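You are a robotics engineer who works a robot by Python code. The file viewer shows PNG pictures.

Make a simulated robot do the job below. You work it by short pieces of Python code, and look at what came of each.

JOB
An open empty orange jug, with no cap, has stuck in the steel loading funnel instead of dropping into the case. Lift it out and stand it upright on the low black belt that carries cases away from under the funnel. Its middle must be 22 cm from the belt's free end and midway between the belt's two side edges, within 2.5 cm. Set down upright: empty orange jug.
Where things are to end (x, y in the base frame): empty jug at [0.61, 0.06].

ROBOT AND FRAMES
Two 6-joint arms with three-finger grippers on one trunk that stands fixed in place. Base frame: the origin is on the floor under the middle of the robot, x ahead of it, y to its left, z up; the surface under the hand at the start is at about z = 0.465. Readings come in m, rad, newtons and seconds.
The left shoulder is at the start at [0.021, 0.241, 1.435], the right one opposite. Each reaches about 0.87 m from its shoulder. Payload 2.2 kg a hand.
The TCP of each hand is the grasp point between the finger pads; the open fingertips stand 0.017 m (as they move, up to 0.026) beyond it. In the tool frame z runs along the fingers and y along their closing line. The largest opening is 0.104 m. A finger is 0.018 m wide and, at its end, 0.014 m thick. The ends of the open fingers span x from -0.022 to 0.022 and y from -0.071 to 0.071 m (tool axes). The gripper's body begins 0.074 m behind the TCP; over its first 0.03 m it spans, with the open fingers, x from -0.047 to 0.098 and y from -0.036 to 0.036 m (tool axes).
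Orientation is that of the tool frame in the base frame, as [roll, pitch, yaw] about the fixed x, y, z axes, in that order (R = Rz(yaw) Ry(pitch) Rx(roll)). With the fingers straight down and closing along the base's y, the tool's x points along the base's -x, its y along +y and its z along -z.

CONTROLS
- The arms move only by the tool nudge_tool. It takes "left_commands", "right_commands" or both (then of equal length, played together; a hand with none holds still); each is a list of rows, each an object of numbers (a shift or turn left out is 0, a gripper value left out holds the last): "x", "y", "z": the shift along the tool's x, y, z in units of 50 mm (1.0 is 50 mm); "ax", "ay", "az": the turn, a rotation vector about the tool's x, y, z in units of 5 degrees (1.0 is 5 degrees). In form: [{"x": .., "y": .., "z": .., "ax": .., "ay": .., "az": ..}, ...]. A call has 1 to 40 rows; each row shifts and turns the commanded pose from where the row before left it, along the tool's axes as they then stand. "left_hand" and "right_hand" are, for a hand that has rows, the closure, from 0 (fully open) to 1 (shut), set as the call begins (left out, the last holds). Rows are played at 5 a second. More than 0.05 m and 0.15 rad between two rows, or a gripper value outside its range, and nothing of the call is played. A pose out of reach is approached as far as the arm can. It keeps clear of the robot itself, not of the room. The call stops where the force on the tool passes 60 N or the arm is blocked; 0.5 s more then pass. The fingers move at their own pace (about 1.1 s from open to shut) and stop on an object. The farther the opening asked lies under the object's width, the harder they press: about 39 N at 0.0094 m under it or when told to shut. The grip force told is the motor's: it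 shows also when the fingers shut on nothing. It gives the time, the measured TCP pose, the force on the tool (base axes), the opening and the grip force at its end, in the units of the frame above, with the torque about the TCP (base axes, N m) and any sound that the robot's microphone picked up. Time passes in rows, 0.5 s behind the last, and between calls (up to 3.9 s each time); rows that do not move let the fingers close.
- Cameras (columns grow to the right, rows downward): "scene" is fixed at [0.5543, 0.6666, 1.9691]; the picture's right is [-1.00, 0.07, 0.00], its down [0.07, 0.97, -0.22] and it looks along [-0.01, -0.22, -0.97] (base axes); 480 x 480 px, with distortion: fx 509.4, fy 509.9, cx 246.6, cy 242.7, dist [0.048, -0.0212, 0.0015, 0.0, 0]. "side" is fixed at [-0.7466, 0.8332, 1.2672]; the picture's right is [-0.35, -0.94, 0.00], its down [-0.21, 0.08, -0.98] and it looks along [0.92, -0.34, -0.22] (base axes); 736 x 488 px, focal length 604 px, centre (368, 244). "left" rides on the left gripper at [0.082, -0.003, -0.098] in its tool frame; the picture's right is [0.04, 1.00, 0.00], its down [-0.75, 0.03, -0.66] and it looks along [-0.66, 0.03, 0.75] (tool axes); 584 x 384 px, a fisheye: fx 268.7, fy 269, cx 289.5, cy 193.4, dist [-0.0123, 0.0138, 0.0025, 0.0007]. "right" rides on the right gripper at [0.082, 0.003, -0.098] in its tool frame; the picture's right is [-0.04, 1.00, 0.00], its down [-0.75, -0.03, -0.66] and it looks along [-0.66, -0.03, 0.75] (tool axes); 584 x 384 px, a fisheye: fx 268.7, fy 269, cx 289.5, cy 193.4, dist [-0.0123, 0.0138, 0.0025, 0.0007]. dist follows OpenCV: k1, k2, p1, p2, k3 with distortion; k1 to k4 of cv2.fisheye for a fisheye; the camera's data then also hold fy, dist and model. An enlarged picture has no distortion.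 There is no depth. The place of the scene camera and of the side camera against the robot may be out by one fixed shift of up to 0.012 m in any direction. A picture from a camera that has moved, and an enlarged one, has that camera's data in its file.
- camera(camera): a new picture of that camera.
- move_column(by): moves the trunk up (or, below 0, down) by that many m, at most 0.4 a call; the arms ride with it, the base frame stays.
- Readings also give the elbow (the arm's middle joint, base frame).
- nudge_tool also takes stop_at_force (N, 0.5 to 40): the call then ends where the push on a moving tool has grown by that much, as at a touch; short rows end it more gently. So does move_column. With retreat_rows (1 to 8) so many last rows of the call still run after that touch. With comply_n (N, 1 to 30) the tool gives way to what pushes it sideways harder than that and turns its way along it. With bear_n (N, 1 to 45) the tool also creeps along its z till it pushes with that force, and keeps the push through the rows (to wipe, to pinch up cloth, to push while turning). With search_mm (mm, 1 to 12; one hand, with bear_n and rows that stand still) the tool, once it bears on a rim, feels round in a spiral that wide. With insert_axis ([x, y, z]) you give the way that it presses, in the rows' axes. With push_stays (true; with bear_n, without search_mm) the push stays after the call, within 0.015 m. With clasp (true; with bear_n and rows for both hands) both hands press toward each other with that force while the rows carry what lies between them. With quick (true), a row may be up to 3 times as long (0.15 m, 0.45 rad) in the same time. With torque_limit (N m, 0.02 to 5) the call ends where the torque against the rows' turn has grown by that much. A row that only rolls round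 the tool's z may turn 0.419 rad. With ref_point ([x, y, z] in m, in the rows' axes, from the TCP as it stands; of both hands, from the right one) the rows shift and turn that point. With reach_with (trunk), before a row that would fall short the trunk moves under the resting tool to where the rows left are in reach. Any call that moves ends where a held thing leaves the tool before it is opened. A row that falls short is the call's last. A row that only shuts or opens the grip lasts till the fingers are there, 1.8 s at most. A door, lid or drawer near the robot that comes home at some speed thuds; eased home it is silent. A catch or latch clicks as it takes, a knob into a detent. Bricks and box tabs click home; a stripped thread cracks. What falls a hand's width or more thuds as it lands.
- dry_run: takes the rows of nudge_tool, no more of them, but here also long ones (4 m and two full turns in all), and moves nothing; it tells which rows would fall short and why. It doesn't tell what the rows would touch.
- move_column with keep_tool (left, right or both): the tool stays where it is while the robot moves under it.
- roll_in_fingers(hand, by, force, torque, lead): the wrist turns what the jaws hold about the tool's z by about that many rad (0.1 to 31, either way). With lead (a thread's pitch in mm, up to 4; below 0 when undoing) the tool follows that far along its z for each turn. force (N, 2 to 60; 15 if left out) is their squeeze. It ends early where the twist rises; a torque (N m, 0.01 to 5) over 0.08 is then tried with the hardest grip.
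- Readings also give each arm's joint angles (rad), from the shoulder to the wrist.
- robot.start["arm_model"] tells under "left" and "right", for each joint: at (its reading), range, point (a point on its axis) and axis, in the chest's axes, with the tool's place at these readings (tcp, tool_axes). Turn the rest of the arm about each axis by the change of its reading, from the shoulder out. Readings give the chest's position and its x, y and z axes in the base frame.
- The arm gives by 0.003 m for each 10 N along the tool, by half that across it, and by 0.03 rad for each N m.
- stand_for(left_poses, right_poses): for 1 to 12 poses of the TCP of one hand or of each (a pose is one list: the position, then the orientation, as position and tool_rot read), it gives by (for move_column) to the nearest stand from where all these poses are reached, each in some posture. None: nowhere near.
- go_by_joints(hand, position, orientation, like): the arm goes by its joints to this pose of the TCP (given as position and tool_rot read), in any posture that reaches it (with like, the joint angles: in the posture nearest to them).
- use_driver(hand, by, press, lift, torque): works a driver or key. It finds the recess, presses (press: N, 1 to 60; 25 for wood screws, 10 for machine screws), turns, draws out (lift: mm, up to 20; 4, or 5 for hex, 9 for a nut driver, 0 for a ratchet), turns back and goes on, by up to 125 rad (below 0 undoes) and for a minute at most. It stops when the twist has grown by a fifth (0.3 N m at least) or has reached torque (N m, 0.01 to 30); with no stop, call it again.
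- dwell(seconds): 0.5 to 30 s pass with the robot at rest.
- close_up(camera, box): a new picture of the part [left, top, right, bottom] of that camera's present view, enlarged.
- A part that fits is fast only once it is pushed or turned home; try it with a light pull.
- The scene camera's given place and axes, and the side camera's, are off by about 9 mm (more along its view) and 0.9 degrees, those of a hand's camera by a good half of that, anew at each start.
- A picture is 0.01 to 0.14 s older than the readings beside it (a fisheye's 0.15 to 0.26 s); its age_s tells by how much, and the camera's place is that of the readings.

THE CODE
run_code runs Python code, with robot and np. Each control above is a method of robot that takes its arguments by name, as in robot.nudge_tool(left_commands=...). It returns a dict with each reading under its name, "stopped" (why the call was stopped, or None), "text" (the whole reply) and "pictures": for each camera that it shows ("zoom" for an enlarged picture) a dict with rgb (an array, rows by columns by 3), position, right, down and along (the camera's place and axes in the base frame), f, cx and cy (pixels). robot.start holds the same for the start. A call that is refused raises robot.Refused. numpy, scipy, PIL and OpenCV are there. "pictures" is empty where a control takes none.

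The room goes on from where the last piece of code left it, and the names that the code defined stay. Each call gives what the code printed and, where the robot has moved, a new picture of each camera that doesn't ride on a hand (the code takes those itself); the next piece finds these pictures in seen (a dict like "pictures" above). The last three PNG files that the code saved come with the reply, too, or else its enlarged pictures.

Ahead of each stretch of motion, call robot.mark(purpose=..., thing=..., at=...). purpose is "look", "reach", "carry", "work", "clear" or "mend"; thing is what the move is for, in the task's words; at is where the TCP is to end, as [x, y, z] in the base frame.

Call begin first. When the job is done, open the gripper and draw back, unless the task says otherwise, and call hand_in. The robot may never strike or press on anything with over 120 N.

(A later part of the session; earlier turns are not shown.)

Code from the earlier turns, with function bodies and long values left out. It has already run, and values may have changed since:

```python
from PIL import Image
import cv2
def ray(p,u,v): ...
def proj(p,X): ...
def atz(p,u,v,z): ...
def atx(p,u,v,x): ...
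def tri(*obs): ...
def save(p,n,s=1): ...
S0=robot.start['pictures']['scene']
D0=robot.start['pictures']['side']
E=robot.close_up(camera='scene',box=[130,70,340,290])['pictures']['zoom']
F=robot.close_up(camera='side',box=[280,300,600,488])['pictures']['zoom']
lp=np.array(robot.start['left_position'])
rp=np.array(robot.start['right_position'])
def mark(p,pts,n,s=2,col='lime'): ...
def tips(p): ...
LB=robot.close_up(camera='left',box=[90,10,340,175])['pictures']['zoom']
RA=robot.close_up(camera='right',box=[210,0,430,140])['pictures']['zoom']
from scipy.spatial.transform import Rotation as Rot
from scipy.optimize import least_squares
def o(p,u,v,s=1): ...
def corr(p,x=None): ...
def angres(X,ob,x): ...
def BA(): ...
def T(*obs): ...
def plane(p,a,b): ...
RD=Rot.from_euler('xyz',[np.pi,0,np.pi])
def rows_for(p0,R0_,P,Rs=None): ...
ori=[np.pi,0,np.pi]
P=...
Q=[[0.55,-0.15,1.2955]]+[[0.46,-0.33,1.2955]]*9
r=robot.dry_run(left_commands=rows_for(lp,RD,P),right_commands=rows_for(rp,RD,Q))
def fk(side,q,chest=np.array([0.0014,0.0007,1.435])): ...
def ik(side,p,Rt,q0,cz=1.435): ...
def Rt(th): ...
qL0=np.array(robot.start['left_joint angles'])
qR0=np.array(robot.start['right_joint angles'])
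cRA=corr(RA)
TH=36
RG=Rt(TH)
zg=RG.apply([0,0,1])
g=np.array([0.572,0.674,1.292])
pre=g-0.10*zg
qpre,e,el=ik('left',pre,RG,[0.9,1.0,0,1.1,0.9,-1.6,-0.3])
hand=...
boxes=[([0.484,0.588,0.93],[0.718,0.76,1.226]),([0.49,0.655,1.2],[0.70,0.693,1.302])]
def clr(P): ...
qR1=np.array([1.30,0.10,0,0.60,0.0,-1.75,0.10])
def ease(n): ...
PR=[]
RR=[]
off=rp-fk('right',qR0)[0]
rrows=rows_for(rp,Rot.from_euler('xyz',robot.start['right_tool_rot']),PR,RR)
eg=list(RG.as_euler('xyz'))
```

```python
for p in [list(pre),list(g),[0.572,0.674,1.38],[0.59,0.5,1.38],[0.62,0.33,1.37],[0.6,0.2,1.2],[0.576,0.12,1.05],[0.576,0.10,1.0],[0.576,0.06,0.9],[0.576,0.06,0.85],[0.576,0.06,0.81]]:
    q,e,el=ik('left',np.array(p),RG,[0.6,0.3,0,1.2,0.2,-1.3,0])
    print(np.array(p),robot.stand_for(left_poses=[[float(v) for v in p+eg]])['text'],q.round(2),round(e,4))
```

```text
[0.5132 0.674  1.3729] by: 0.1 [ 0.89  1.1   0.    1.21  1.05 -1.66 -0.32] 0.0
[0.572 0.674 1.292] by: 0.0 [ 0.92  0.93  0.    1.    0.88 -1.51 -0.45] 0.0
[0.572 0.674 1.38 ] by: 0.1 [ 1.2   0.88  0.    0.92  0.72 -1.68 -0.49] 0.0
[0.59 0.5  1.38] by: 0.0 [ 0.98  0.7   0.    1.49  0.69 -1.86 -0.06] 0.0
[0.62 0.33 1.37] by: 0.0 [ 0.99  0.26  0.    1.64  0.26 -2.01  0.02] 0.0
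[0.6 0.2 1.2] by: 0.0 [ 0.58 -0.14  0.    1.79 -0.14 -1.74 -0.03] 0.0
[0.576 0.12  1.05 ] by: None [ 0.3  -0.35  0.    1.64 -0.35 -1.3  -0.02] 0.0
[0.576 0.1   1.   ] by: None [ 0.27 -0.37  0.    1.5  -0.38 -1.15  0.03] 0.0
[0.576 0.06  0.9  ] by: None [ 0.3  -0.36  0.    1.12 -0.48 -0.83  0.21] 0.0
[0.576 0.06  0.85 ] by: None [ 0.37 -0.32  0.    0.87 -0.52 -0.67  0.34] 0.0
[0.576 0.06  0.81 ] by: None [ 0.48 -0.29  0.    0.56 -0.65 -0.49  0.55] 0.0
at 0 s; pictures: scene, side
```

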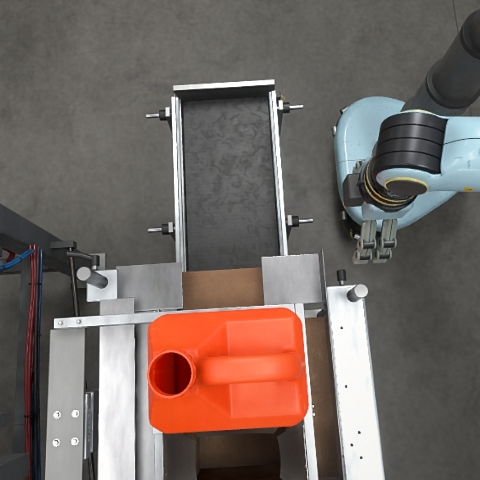

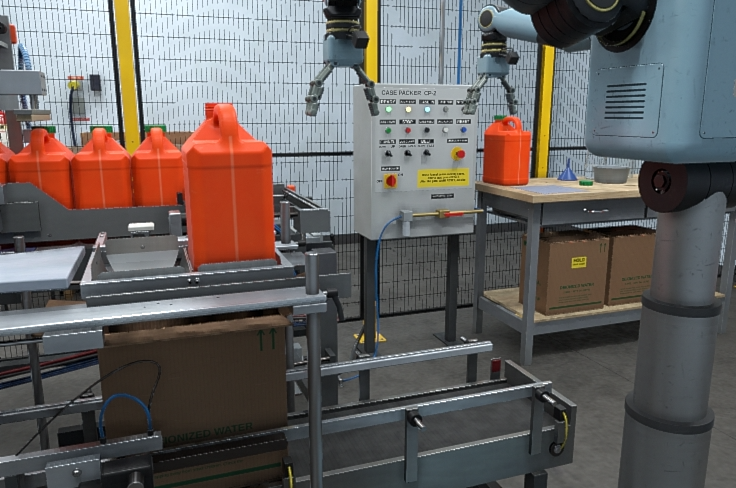

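```python
import time
def Ry(th,yaw): return Rot.from_euler('z',np.radians(yaw))*Rt(th)
def sf(*poses): return robot.stand_for(left_poses=[[float(v) for v in list(p)+list(R.as_euler('xyz'))] for p,R in poses])['by']
t=time.time()
for th in (20,36,50):
    for yaw in (0,-20,-45,-70,-90):
        R=Ry(th,yaw);out=[]
        for z in (0.81,0.98):
            p=np.array([0.605,0.06,z])+Rot.from_euler('z',np.radians(yaw)).apply([-0.029,0,0])
            by=sf((p,R))
            q,e,el=ik('left',p,R,[0.6,0.0,0,1.2,0.2,-1.0,0],1.435+(by or 0));out.append((z,by,q.round(2),round(float(e),3)))
        print(th,yaw,*out)
for th in (28,36,42,50):
    R=Rt(th);print(th,[sf((p,R)) for p in (g-0.1*R.apply([0,0,1]),g-0.06*R.apply([0,0,1]),g,g+[0,0,.04],g+[0,0,.09])])
print(time.time()-t)
```

```text
20 0 (0.81, None, array([ 0.75, -0.28,  0.  ,  0.18, -0.43, -0.64,  0.46]), 0.006) (0.98, None, array([ 0.46, -0.39,  0.  ,  1.22, -0.39, -1.36,  0.13]), 0.0)
20 -20 (0.81, None, array([ 0.76, -0.22,  0.  ,  0.18, -0.15, -0.62, -0.12]), 0.002) (0.98, None, array([ 0.47, -0.32,  0.  ,  1.25, -0.2 , -1.39, -0.25]), 0.0)
20 -45 (0.81, -0.1, array([ 0.55, -0.2 ,  0.  ,  0.93,  0.06, -1.22, -0.72]), 0.0) (0.98, None, array([ 0.53, -0.22,  0.  ,  1.18,  0.03, -1.45, -0.7 ]), 0.0)
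20 -70 (0.81, -0.3, array([ 0.74, -0.18,  0.  ,  1.26,  0.18, -1.84, -1.05]), 0.0) (0.98, -0.2, array([ 0.83, -0.19,  0.  ,  1.32,  0.2 , -1.99, -1.  ]), 0.0)
20 -90 (0.81, -0.3, array([ 0.85, -0.15,  0.  ,  1.04,  0.26, -1.85, -1.38]), 0.0) (0.98, -0.1, array([ 0.83, -0.15,  0.  ,  0.99,  0.25, -1.78, -1.4 ]), 0.0)
36 0 (0.81, None, array([ 0.48, -0.29,  0.  ,  0.56, -0.65, -0.49,  0.55]), 0.0) (0.98, None, array([ 0.29, -0.4 ,  0.  ,  1.38, -0.42, -1.06,  0.08]), 0.012)
36 -20 (0.81, None, array([ 0.45, -0.21,  0.  ,  0.65, -0.01, -0.51, -0.3 ]), 0.0) (0.98, None, array([ 0.29, -0.31,  0.  ,  1.43, -0.11, -1.13, -0.33]), 0.0)
36 -45 (0.81, -0.2, array([ 0.4 , -0.17,  0.  ,  1.4 ,  0.26, -1.34, -0.75]), 0.0) (0.98, -0.2, array([ 0.59, -0.22,  0.  ,  1.67,  0.22, -1.77, -0.61]), 0.0)
36 -70 (0.81, -0.3, array([ 0.64, -0.08,  0.  ,  1.34,  0.51, -1.71, -1.03]), 0.0) (0.98, -0.2, array([ 0.73, -0.09,  0.  ,  1.43,  0.53, -1.85, -0.94]), 0.0)
36 -90 (0.81, -0.3, array([ 0.82, -0.05,  0.  ,  1.03,  0.61, -1.78, -1.38]), 0.0) (0.98, -0.2, array([ 0.89, -0.06,  0.  ,  1.13,  0.63, -1.91, -1.28]), 0.0)
50 0 (0.81, None, array([ 0.41, -0.29,  0.  ,  0.53, -1.38, -0.27,  1.24]), 0.0) (0.98, None, array([ 0.17, -0.4 ,  0.  ,  1.42, -0.42, -0.73,  0.06]), 0.017)
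50 -20 (0.81, None, array([ 0.37, -0.19,  0.  ,  0.65,  0.45, -0.22, -0.76]), 0.0) (0.98, None, array([ 0.17, -0.29,  0.  ,  1.48,  0.04, -0.84, -0.44]), 0.0)
50 -45 (0.81, -0.2, array([ 0.31, -0.11,  0.  ,  1.44,  0.52, -1.13, -0.86]), 0.0) (0.98, -0.1, array([ 0.34, -0.13,  0.  ,  1.61,  0.47, -1.31, -0.75]), 0.0)
50 -70 (0.81, -0.3, array([ 0.57, -0.  ,  0.  ,  1.36,  0.8 , -1.55, -1.07]), 0.0) (0.98, -0.2, array([ 0.65, -0.  ,  0.  ,  1.46,  0.81, -1.68, -0.95]), 0.0)
50 -90 (0.81, -0.4, array([ 0.88,  0.02,  0.  ,  1.12,  0.94, -1.85, -1.23]), 0.0) (0.98, -0.3, array([ 0.98,  0.02,  0.  ,  1.17,  0.97, -1.93, -1.11]), 0.0)
28 [0.1, 0.1, 0.0, 0.1, 0.1]
36 [0.1, 0.0, 0.0, 0.0, 0.1]
42 [0.1, 0.0, 0.0, 0.0, 0.1]
50 [-0.1, 0.0, 0.0, 0.0, 0.0]
6.235097885131836
at 0 s; pictures: scene, side
```

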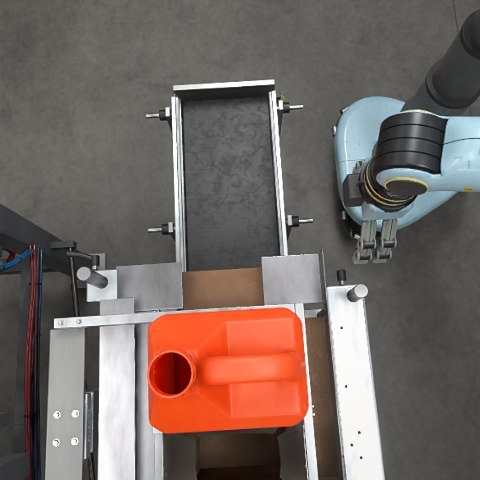

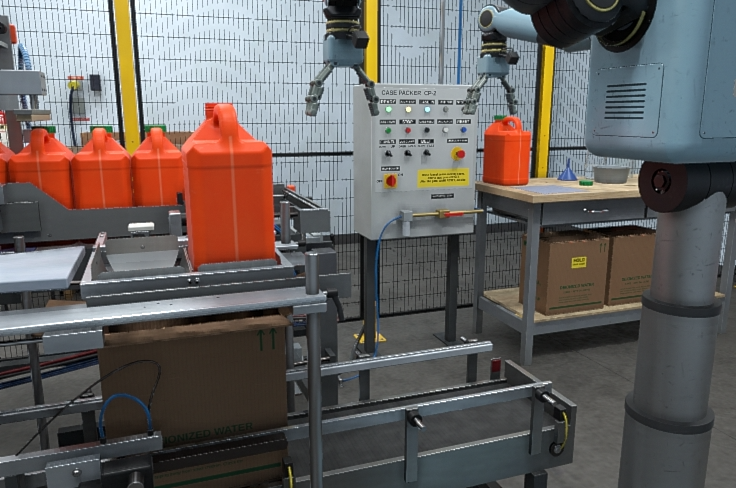

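```python
from scipy.interpolate import PchipInterpolator
def carry_path(th,start,n=26,off=0.029):
    W=np.array([[start[0]+off,start[1],start[2],0],[0.603,0.62,1.39,-3],[0.61,0.50,1.39,-20],[0.625,0.38,1.37,-42],[0.625,0.26,1.32,-63],[0.615,0.15,1.245,-80],[0.607,0.08,1.16,-88],[0.606,0.06,1.08,-90]])
    d=np.r_[0,np.cumsum(np.linalg.norm(np.diff(W[:,:3],axis=0),axis=1))];f=PchipInterpolator(d/d[-1],W)
    P=[];Rs=[]
    for s in ease(n):
        w=f(s);P.append(w[:3]+Rot.from_euler('z',np.radians(w[3])).apply([-off,0,0]));Rs.append(Ry(th,w[3]))
    return P,Rs
for th in (36,42):
    P,Rs=carry_path(th,g+[0,0,.08]);q=qpre
    for p,R in list(zip(P,Rs))[1::2]:
        q,e,el=ik('left',p,R,q);print(p,q.round(2),round(e,4),el)
    qp=ik('left',g-0.1*Rt(th).apply([0,0,1]),Rt(th),qpre)[0]
    P0=[];R0s=[]
    for s in np.linspace(0,1,21)[1:]:
        p,R,_=fk('left',qL0+(qp-qL0)*s);P0.append(p);R0s.append(Rot.from_matrix(R))
    PP=P0+[g,g+[0,0,.08]]+P[1::2];RRs=R0s+[Rt(th)]*2+Rs[1::2]
    rows=rows_for(lp,Rot.from_euler('xyz',robot.start['left_tool_rot']),PP,RRs)
    print(robot.dry_run(left_commands=rows,right_commands=rrows+[{'x':0}]*(len(rows)-10))['text'])
print('panel foot',atz(corr(D0),450,345,0),atz(corr(D0),370,362,0),'table leg',atz(corr(D0),526,378,0))
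```

```text
[0.5732 0.6414 1.3863] [ 1.13  0.88  0.    1.06  0.76 -1.73 -0.41] 0.0 [0.2328 0.5053 1.3702]
[0.5753 0.5979 1.39  ] [ 1.08  0.85  0.    1.19  0.82 -1.78 -0.35] 0.0 [0.2339 0.5005 1.3563]
[0.5791 0.5456 1.39  ] [ 1.05  0.81  0.    1.29  0.88 -1.83 -0.37] 0.0 [0.2411 0.4904 1.3445]
[0.5863 0.4876 1.3888] [ 1.05  0.73  0.    1.34  0.93 -1.89 -0.43] 0.0 [0.2578 0.4709 1.3355]
[0.6    0.4258 1.3768] [ 1.06  0.62  0.    1.33  0.94 -1.94 -0.55] 0.0 [0.2802 0.4404 1.3263]
[0.606  0.3621 1.3575] [ 1.05  0.5   0.    1.34  0.95 -1.98 -0.67] 0.0 [0.2968 0.4071 1.3123]
[0.6108 0.2988 1.327 ] [ 1.02  0.38  0.    1.32  0.92 -2.   -0.8 ] 0.0 [0.3087 0.3683 1.2948]
[0.6127 0.2387 1.2917] [ 0.99  0.25  0.    1.29  0.87 -2.01 -0.94] 0.0008 [0.3148 0.3277 1.2776]
[0.6102 0.1849 1.2507] [ 0.94  0.14  0.    1.26  0.8  -2.   -1.07] 0.0 [0.3136 0.2896 1.2601]
[0.6077 0.1392 1.2059] [ 0.89  0.04  0.    1.2   0.72 -1.95 -1.19] 0.0 [0.3072 0.257  1.2443]
[0.606  0.1089 1.1598] [ 0.85 -0.02  0.    1.13  0.65 -1.88 -1.29] 0.0 [0.2992 0.2361 1.2323]
[0.606  0.0948 1.1163] [ 0.82 -0.04  0.    1.04  0.62 -1.79 -1.37] 0.0 [0.293  0.2272 1.2245]
[0.606 0.089 1.08 ] [ 0.81 -0.05  0.    0.96  0.6  -1.71 -1.43] 0.0 [0.2895 0.2242 1.2202]
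every row is in reach
[0.5732 0.6414 1.3863] [ 1.02  0.95  0.    1.16  0.91 -1.61 -0.35] 0.0 [0.2078 0.5197 1.3555]
[0.5753 0.5979 1.39  ] [ 0.97  0.93  0.    1.28  0.95 -1.65 -0.3 ] 0.0 [0.2085 0.5158 1.3444]
[0.5791 0.5456 1.39  ] [ 0.95  0.88  0.    1.37  1.01 -1.7  -0.32] 0.0 [0.2166 0.5064 1.3342]
[0.5863 0.4876 1.3888] [ 0.97  0.8   0.    1.41  1.05 -1.76 -0.39] 0.0 [0.2358 0.4871 1.325 ]
[0.6    0.4258 1.3768] [ 1.    0.67  0.    1.39  1.06 -1.82 -0.52] 0.0 [0.2623 0.4559 1.3151]
[0.606  0.3621 1.3575] [ 0.99  0.55  0.    1.38  1.07 -1.88 -0.65] 0.0 [0.2821 0.422  1.3015]
[0.6108 0.2988 1.327 ] [ 0.97  0.42  0.    1.35  1.04 -1.91 -0.78] 0.0 [0.2971 0.3822 1.2849]
[0.6127 0.2387 1.2917] [ 0.95  0.29  0.    1.31  0.99 -1.94 -0.93] 0.0 [0.306  0.3406 1.2692]
[0.6102 0.1849 1.2507] [ 0.91  0.18  0.    1.26  0.92 -1.93 -1.06] 0.0 [0.3067 0.3021 1.2528]
[0.6077 0.1392 1.2059] [ 0.87  0.08  0.    1.2   0.84 -1.9  -1.18] 0.0 [0.3022 0.2691 1.2384]
[0.606  0.1089 1.1598] [ 0.84  0.02  0.    1.12  0.78 -1.83 -1.29] 0.0 [0.2957 0.2478 1.2277]
[0.606  0.0948 1.1163] [ 0.81 -0.01  0.    1.02  0.74 -1.76 -1.38] 0.0 [0.2908 0.2385 1.2212]
[0.606 0.089 1.08 ] [ 0.8  -0.02  0.    0.93  0.73 -1.68 -1.46] 0.0 [0.2883 0.235  1.2183]
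every row is in reach
panel foot [ 2.1376 -0.7114  0.    ] [ 2.0655 -0.2017  0.    ] table leg [ 1.6193 -0.8623  0.    ]
at 0 s; pictures: scene, side
```

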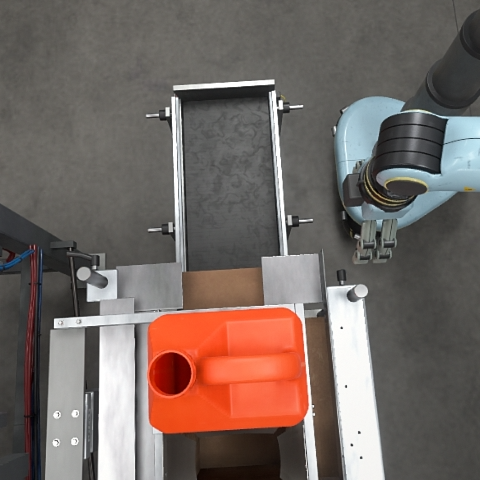

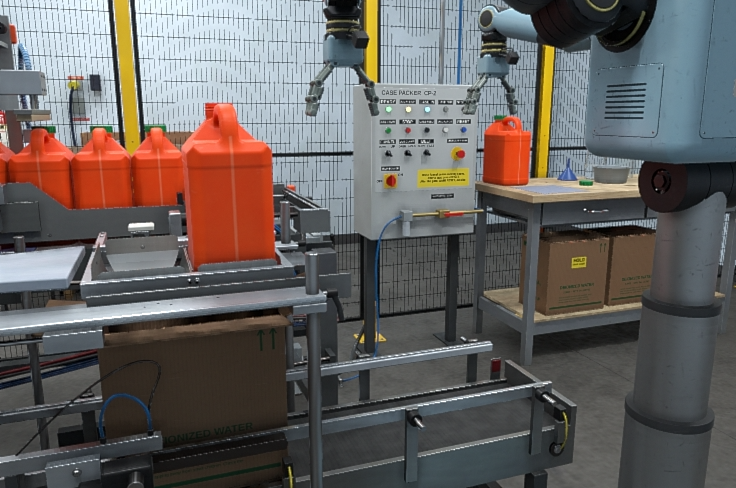

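```python
TH=39;RG=Rt(TH);zg=RG.apply([0,0,1]);pre=g-0.10*zg
qpre,e,el=ik('left',pre,RG,qpre)
print(min(clr((lambda t:t[0]+hand@t[1].T)(fk('left',qL0+(qpre-qL0)*s))) for s in np.linspace(0,1,21)))
fl=lambda v:[float(x) for x in v]
robot.mark(purpose='reach',thing='empty orange jug',at=fl(g))
r=robot.go_by_joints(hand='left',position=fl(pre),orientation=fl(RG.as_euler('xyz')),like=fl(qpre));print(r['text'])
L1=robot.camera(camera='left')['pictures']['left']
D1=robot.close_up(camera='side',box=[140,10,320,160])['pictures']['zoom'];D1['cam']=1
S1=robot.close_up(camera='scene',box=[130,270,380,480])['pictures']['zoom'];S1['cam']=0
mark(L1,[[0.52,0.674,1.297],[0.56,0.674,1.299],[0.6,0.674,1.299],[0.6674,0.6746,1.302],[0.5959,0.7395,1.2245],[0.5953,0.6079,1.2245]],'a.png')
p=np.array(r['left_position']);R=Rot.from_euler('xyz',r['left_tool_rot'])
tp=p+R.apply([[0,0,0],[0,-.06,.017],[.013,.06,.017],[-.013,.06,.017]])
mark(corr(D1),tp,'b.png',1.5);mark(corr(S1),tp,'c.png',2)
```

```text
0.055134221013129515
clock: 2.5
left_position: [0.5089, 0.674, 1.3685]
left_tool_rot: [3.136, 0.679, -3.141]
left_force: [0.4, 0.5, -0.1]
left_ft_torque: [0.0, -0.01, 0.01]
left_opening: 0.1041
left_grasp_force: 0.1
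left_joint angles: [0.773, 1.183, 0.0, 1.271, 1.169, -1.546, -0.278]
left_elbow: [0.1305, 0.5575, 1.3622]
right_position: [0.6331, 0.0039, 1.2956]
right_tool_rot: [3.141, 0.001, 3.141]
right_force: [-0.8, 0.0, 0.6]
right_ft_torque: [0.0, 0.0, 0.02]
right_opening: 0.104
right_grasp_force: 0.0
right_joint angles: [1.571, -0.38, 0.0, 0.234, -0.002, -1.803, 0.38]
right_elbow: [0.3401, -0.1136, 1.4632]
trunk travel left (down, up): [-0.627, 0.115]
chest position: [0.0012, 0.0007, 1.4347]
chest axes: [[1.0, -0.0001, -0.003], [0.0001, 1.0, -0.0003], [0.003, 0.0003, 1.0]]
at 2 s; pictures: scene, side, a.png, b.png, c.png
```

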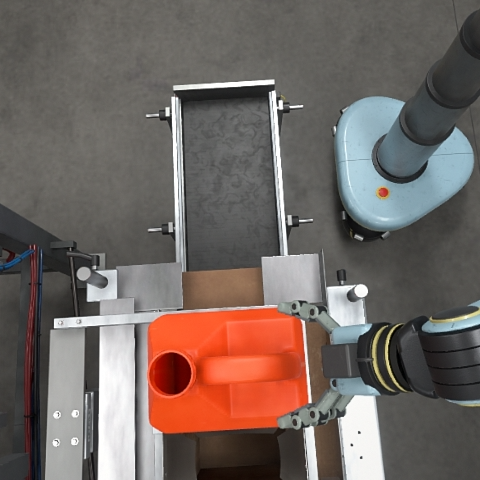

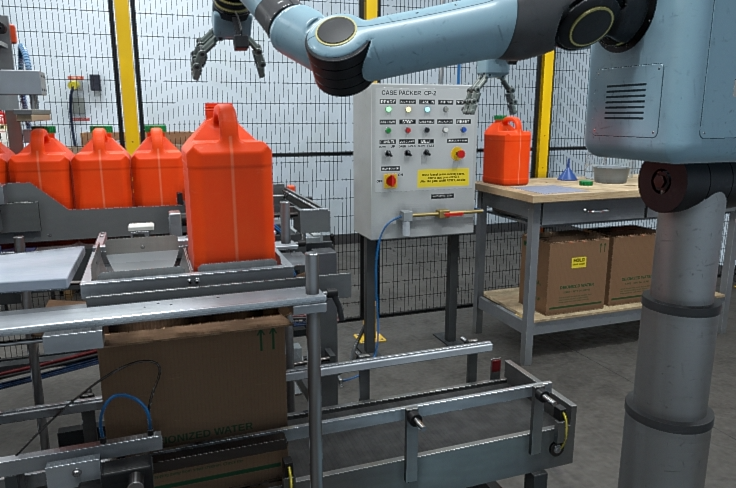

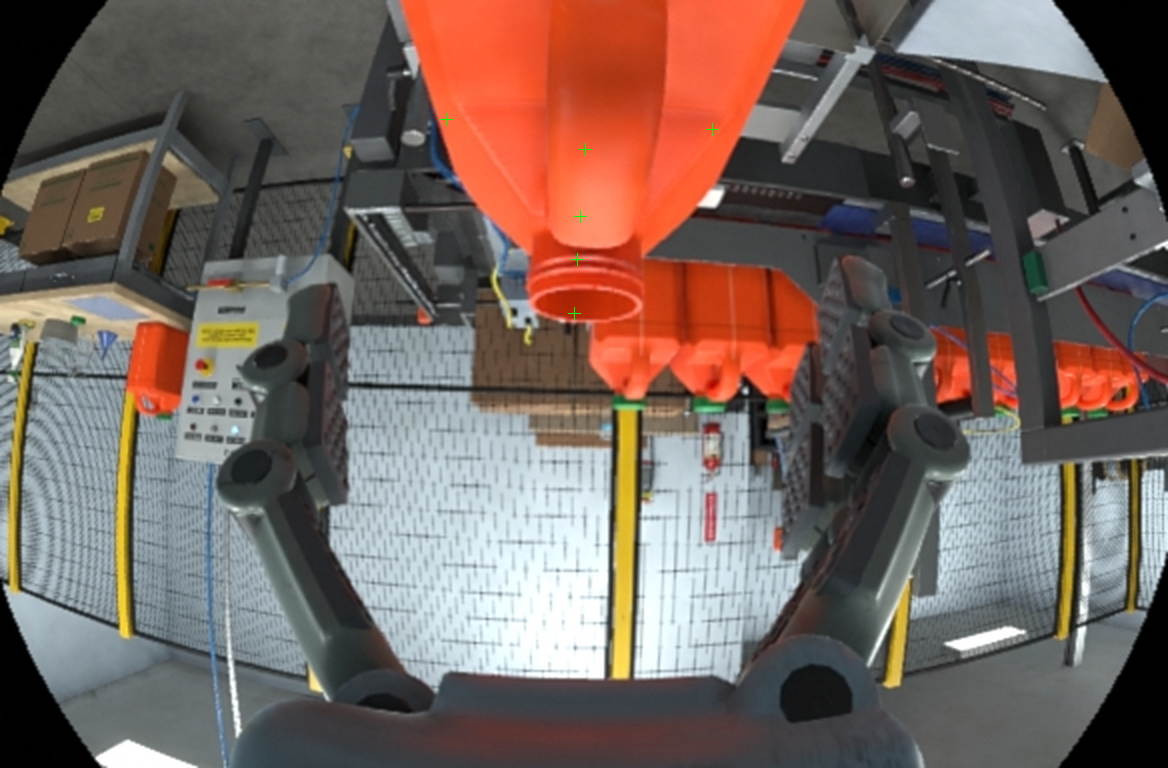

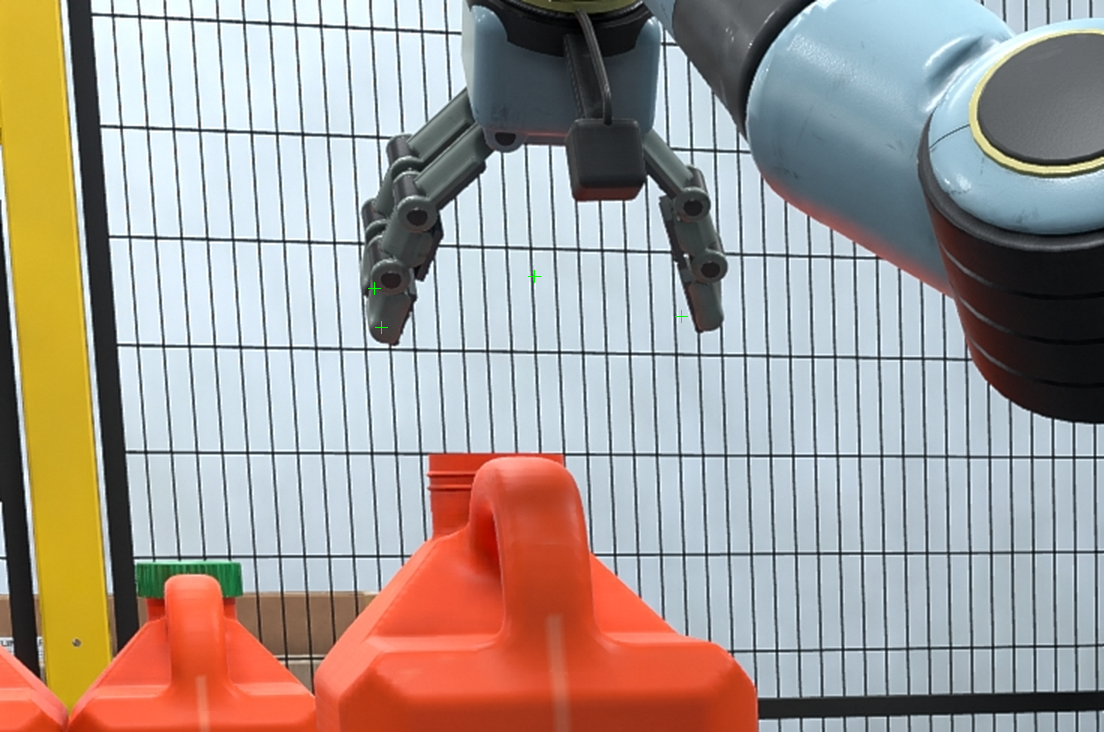

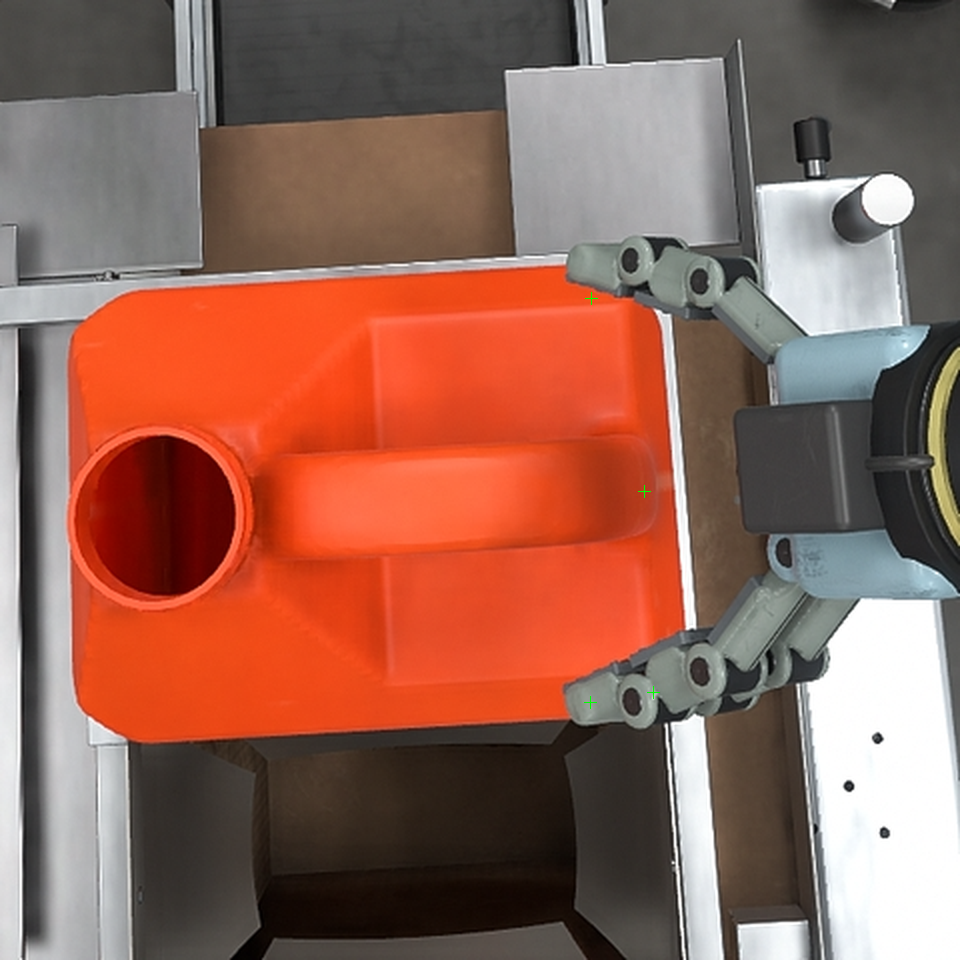

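```python
def pose(r,s='left'): return np.array(r[s+'_position']),Rot.from_euler('xyz',r[s+'_tool_rot'])
def brief(r):
    print({k:r[k] for k in('stopped','clock','left_position','left_tool_rot','left_force','left_ft_torque','left_opening','left_grasp_force','left_joint angles','right_position','chest position')})
    print([l for l in r['text'].split('\n') if not l.startswith(('left_','right_','chest','clock'))])
g=np.array([0.572,0.6795,1.2915])
P=[pre+(g-pre)*s for s in ease(10)]
lrows=rows_for(pre,RG,P)
robot.mark(purpose='reach',thing='empty orange jug',at=fl(g))
r=robot.nudge_tool(left_commands=lrows,right_commands=rrows,left_hand=0.25);brief(r)
if r['stopped'] is None and np.linalg.norm(r['left_force'])<4 and np.linalg.norm(pose(r)[0]-g)<0.004:
    r=robot.nudge_tool(left_commands=[{'x':0}],left_hand=1.0);brief(r)
L2=robot.camera(camera='left')['pictures']['left']
D2=robot.close_up(camera='side',box=[160,60,300,170])['pictures']['zoom'];D2['cam']=1
S2=robot.close_up(camera='scene',box=[130,270,380,480])['pictures']['zoom'];S2['cam']=0
save(L2,'a.png',2);save(D2,'b.png',1.5);save(S2,'c.png',2)
```

```text
{'stopped': None, 'clock': 5.8, 'left_position': [0.5706, 0.6794, 1.2919], 'left_tool_rot': [3.136, 0.679, -3.141], 'left_force': [0.0, 0.5, 1.1], 'left_ft_torque': [-0.01, 0.0, -0.02], 'left_opening': 0.078, 'left_grasp_force': 0.0, 'left_joint angles': [0.871, 0.963, 0.0, 1.031, 0.946, -1.442, -0.44], 'right_position': [0.6971, -0.3118, 1.2345], 'chest position': [0.0019, -0.0003, 1.4335]}
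["left joints allow a turn about the tool's z of: [2.443, -3.316]", "right joints allow a turn about the tool's z of: [2.793, -2.967]", 'trunk travel left (down, up): [-0.627, 0.115]']
{'stopped': None, 'clock': 7.0, 'left_position': [0.5718, 0.679, 1.2914], 'left_tool_rot': [3.14, 0.679, -3.137], 'left_force': [0.7, -0.3, 0.2], 'left_ft_torque': [-0.04, -0.01, 0.1], 'left_opening': 0.0249, 'left_grasp_force': 38.8, 'left_joint angles': [0.873, 0.962, 0.0, 1.033, 0.942, -1.445, -0.435], 'right_position': [0.6974, -0.3119, 1.2343], 'chest position': [0.0023, -0.0003, 1.4335]}
["left joints allow a turn about the tool's z of: [2.443, -3.316]", 'trunk travel left (down, up): [-0.627, 0.115]']
at 7 s; pictures: scene, side, a.png, b.png, c.png
```

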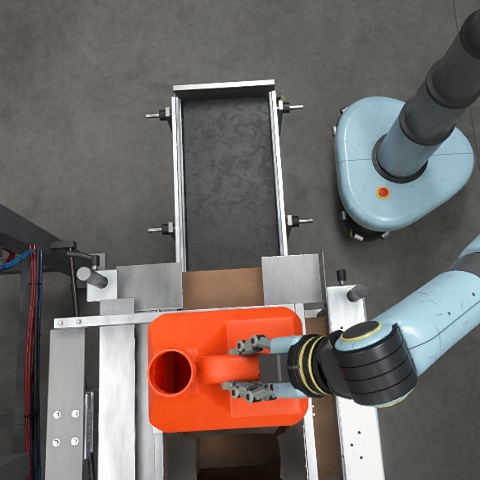

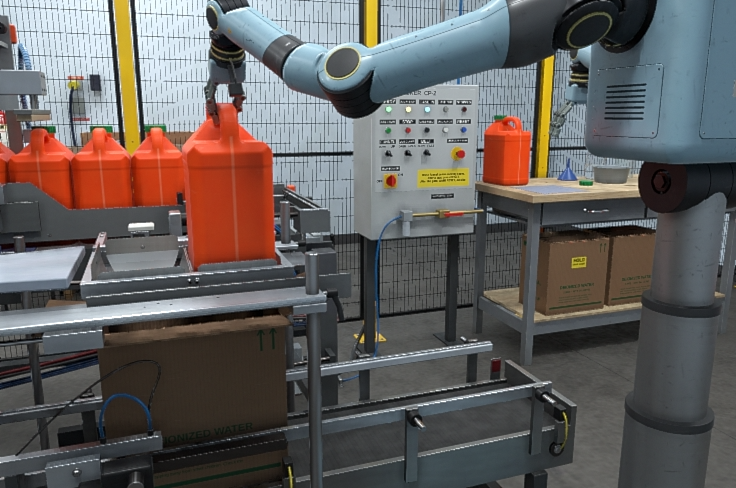

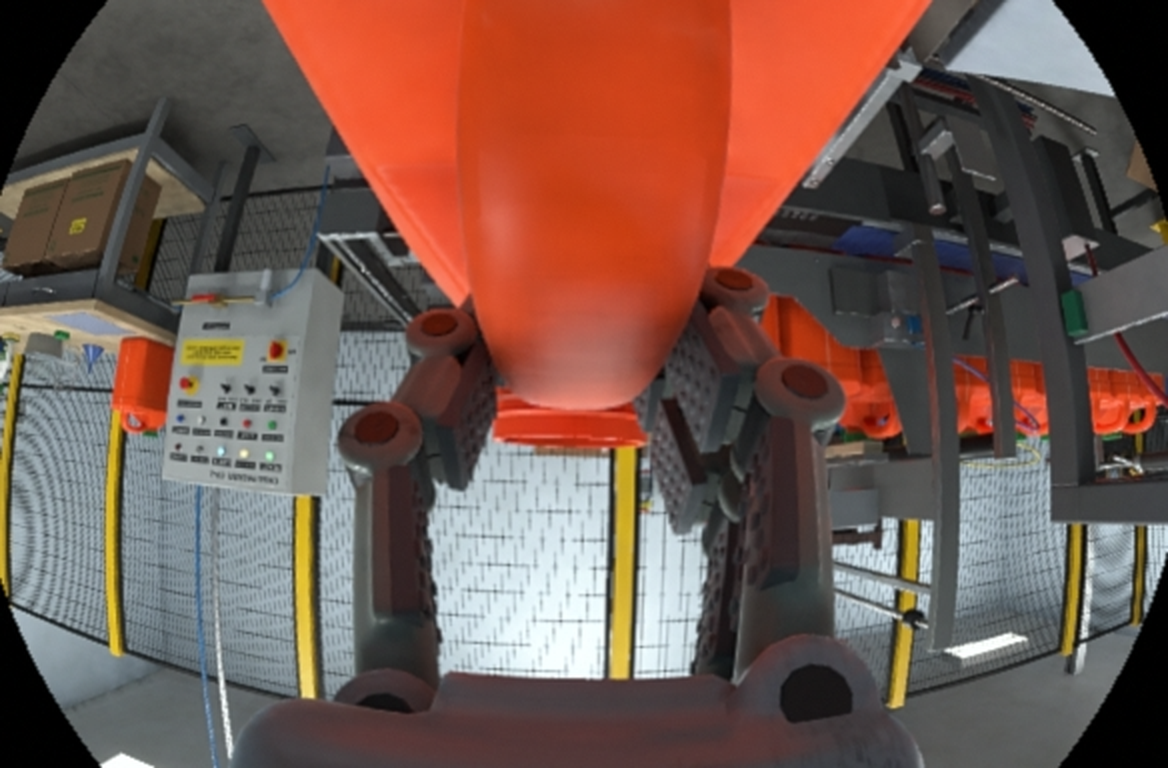

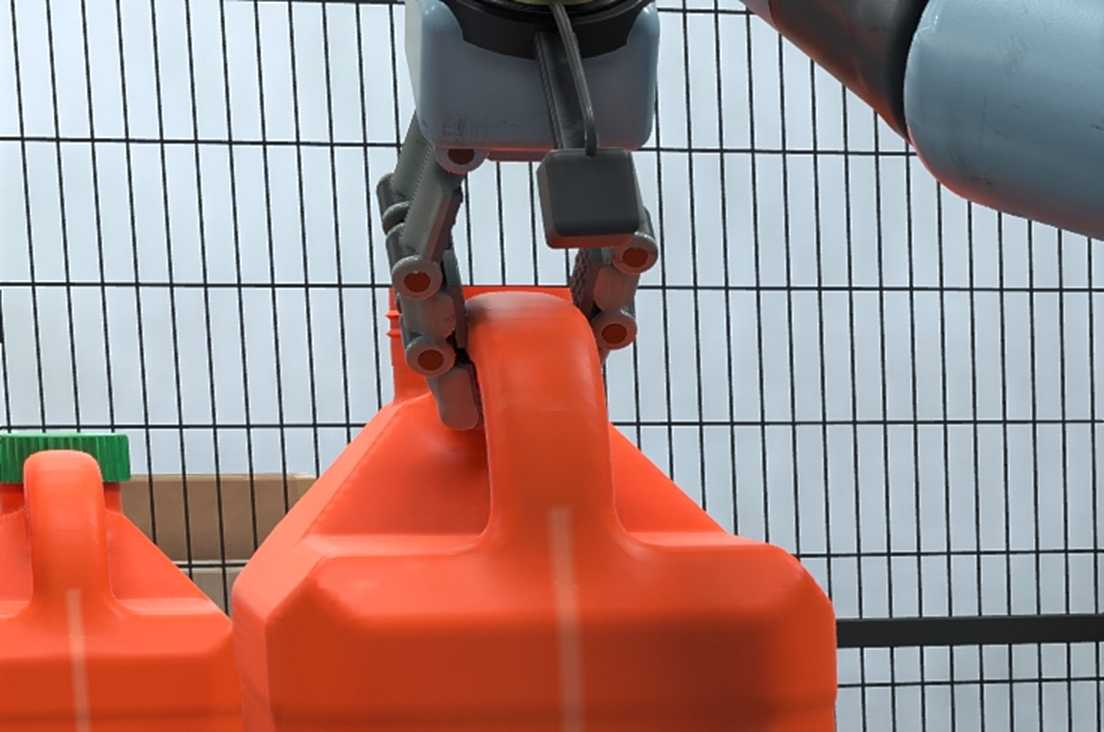

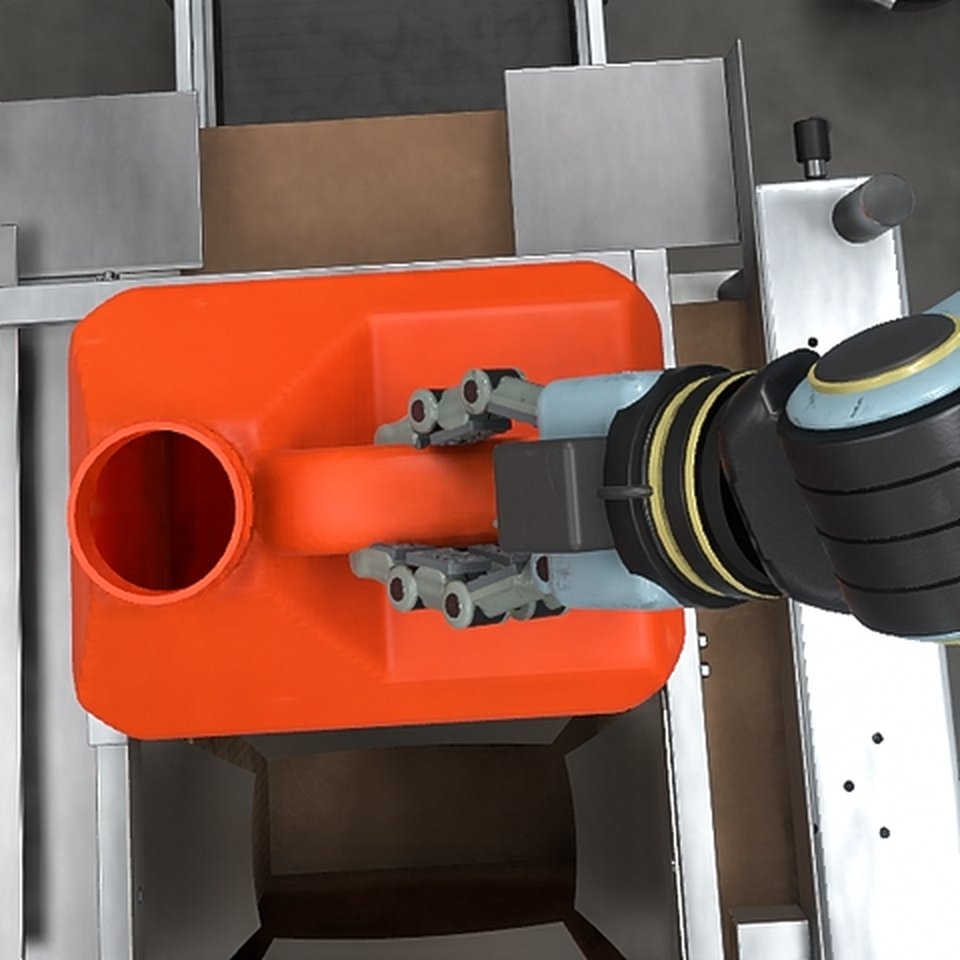

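```python
up=g+[0,0,0.09]
robot.mark(purpose='carry',thing='empty orange jug',at=fl(up))
r=robot.nudge_tool(left_commands=rows_for(g,RG,[g+[0,0,h] for h in (.004,.011,.021,.034,.049,.064,.079,.09)]));brief(r)
L3=robot.camera(camera='left')['pictures']['left']
D3=robot.close_up(camera='side',box=[120,50,340,300])['pictures']['zoom'];D3['cam']=1
S3=robot.close_up(camera='scene',box=[120,270,370,480])['pictures']['zoom'];S3['cam']=0
save(L3,'a.png',2);save(D3,'b.png',2);save(S3,'c.png',2)
```

```text
{'stopped': None, 'clock': 9.0, 'left_position': [0.5719, 0.6804, 1.381], 'left_tool_rot': [3.141, 0.68, 3.138], 'left_force': [-0.5, 0.2, -3.6], 'left_ft_torque': [0.04, 0.04, 0.0], 'left_opening': 0.0242, 'left_grasp_force': 38.7, 'left_joint angles': [1.162, 0.916, 0.0, 0.948, 0.782, -1.632, -0.483], 'right_position': [0.6972, -0.3115, 1.2339], 'chest position': [0.0022, 0.0001, 1.4345]}
["left joints allow a turn about the tool's z of: [2.443, -3.491]", 'trunk travel left (down, up): [-0.627, 0.115]', 'heard: thud, thud']
at 9 s; pictures: scene, side, a.png, b.png, c.png
```

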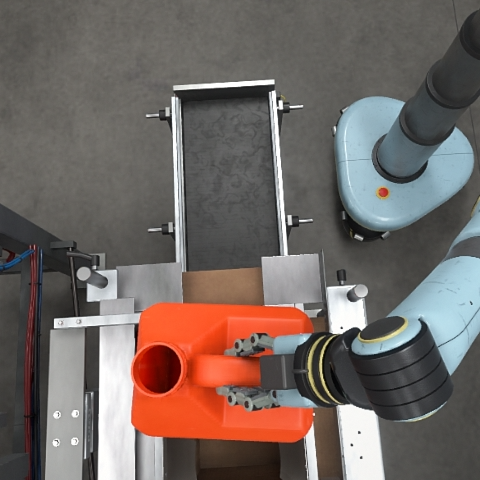

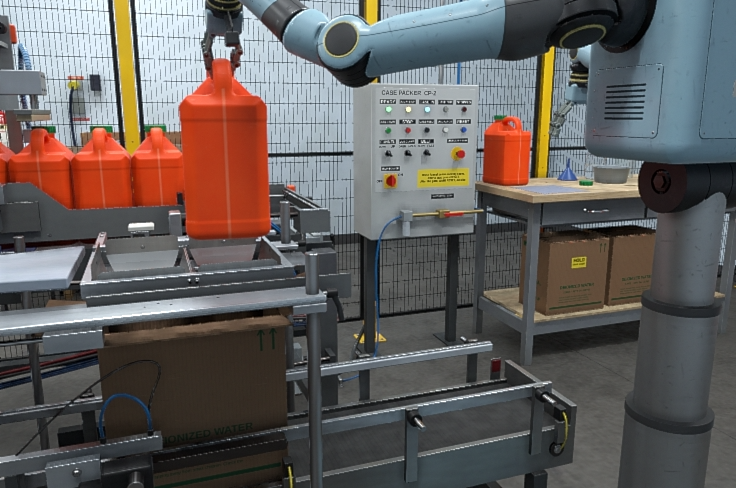

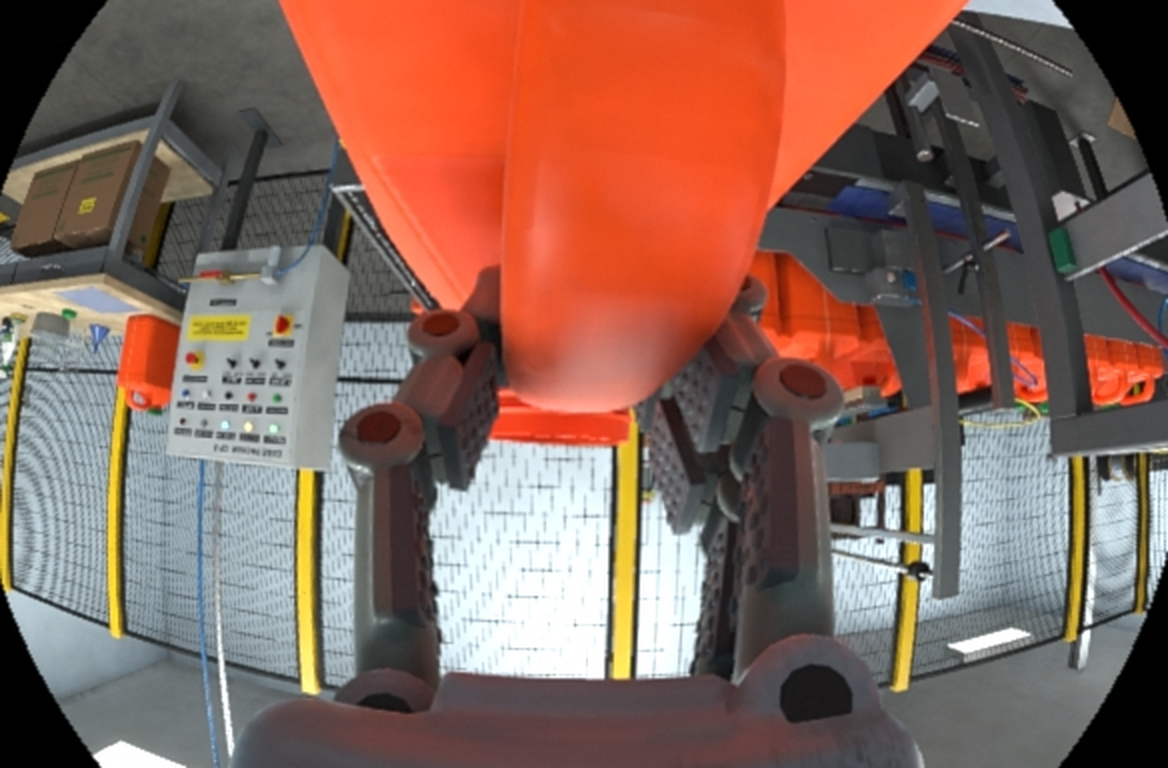

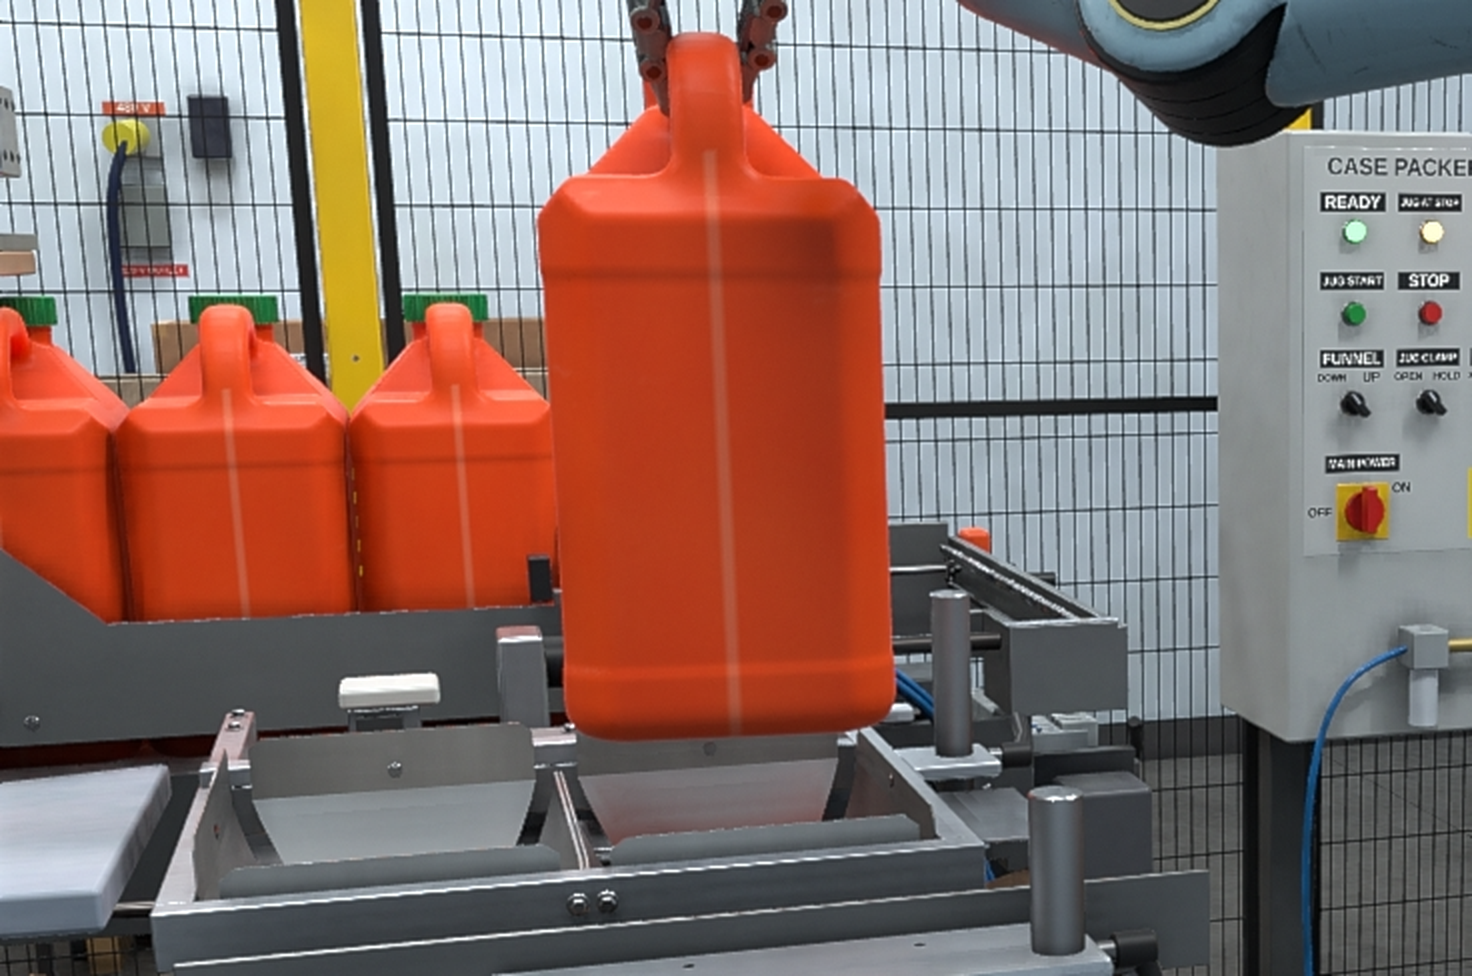

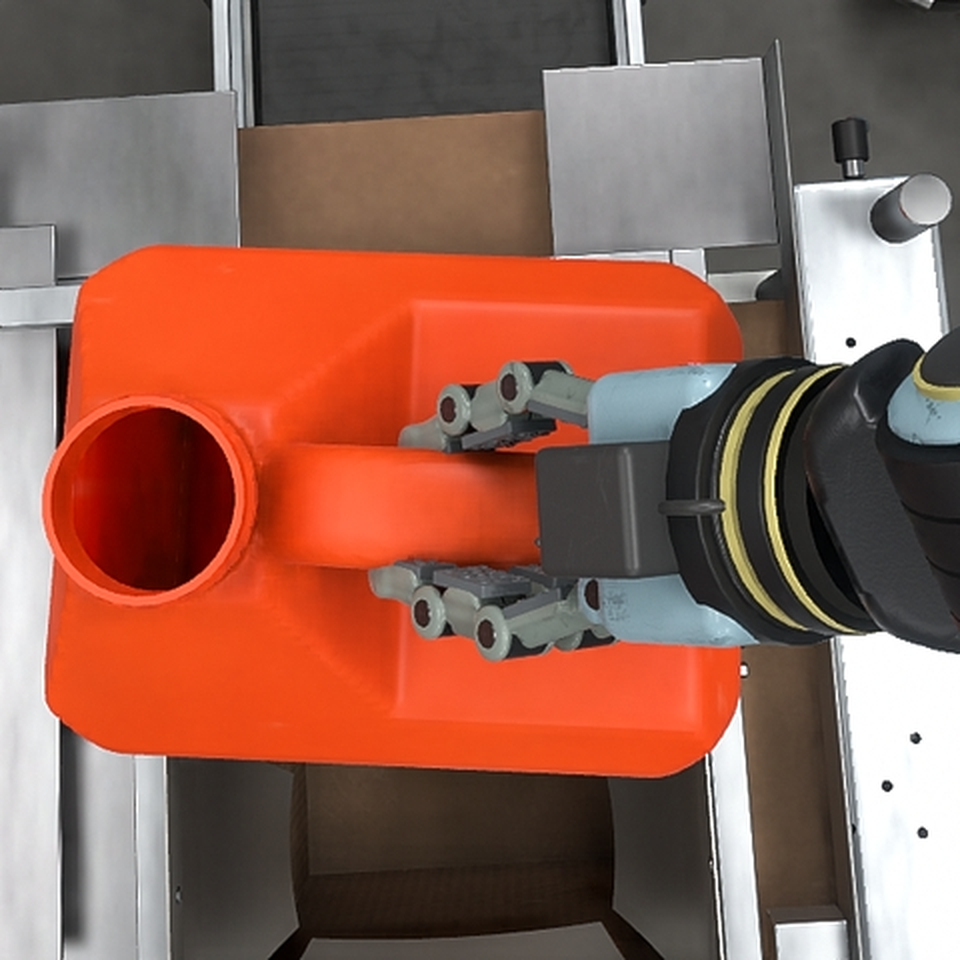

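```python
cD3,cS3=corr(D3),corr(S3)
c1=T(o(S3,412,300,2),o(D3,822,177,2));c2=T(o(S3,398,719,2),o(D3,588,175,2));c3=T(o(S3,703,311,2),o(D3,846,180,2));c4=T(o(S3,692,730,2),o(D3,566,179,2))
for c_ in(c1,c2,c3,c4):print(c_)
ed=[atz(cS3,u/2,v/2,1.288) for u,v in[(170,245),(660,262),(130,753),(660,777),(76,310),(46,690),(741,340),(739,700)]]
for e in ed:print(e)
print('yaw',np.degrees(np.arctan2(*(ed[0]-ed[1])[[1,0]])),np.degrees(np.arctan2(*(ed[2]-ed[3])[[1,0]])))
print('neck',atz(cS3,145/2,500/2,1.391))
print('stripe',atx(cD3,713/2,225/2,.485),atx(cD3,732/2,670/2,.485),atx(cD3,735/2,738/2,.497))
print('handle top',atx(cD3,702/2,32/2,.55))
print('tab top',atx(cD3,760/2,826/2,.48))
def diff(a,b,n):
    d=np.abs(cv2.GaussianBlur(a['rgb'],(0,0),1.2).astype(int)-cv2.GaussianBlur(b['rgb'],(0,0),1.2).astype(int)).max(2)
    Image.fromarray(np.clip(d*4,0,255).astype('uint8')).resize((d.shape[1]*3//2,d.shape[0]*3//2)).save(n)
diff(D0,seen['side'],'a.png');diff(S0,seen['scene'],'b.png')
R3=robot.camera(camera='right')['pictures']['right'];save(R3,'c.png',2)
```

```text
(array([0.5908, 0.6102, 1.3175]), [0.002612828447035653, 0.002612828447035534])
(array([0.6012, 0.7375, 1.3174]), [0.0030131791923097588, 0.0030131791923099288])
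(array([0.493 , 0.6169, 1.3132]), [0.0002304678992816474, 0.0002304678992815822])
(array([0.5073, 0.7509, 1.3122]), [0.001106763755783732, 0.0011067637557841067])
[0.6762 0.581  1.288 ]
[0.5041 0.5972 1.288 ]
[0.6934 0.7499 1.288 ]
[0.5172 0.7672 1.288 ]
[0.7098 0.6018 1.288 ]
[0.7214 0.7283 1.288 ]
[0.4781 0.6258 1.288 ]
[0.489  0.7444 1.288 ]
yaw -5.360838453489347 -5.604598968332148
neck [0.6676 0.6669 1.391 ]
stripe [0.485  0.685  1.2906] [0.485  0.6858 1.0677] [0.497  0.6844 1.0296]
handle top [0.55   0.6781 1.3874]
tab top [0.48   0.6758 0.9856]
at 9 s; pictures: a.png, b.png, c.png
```

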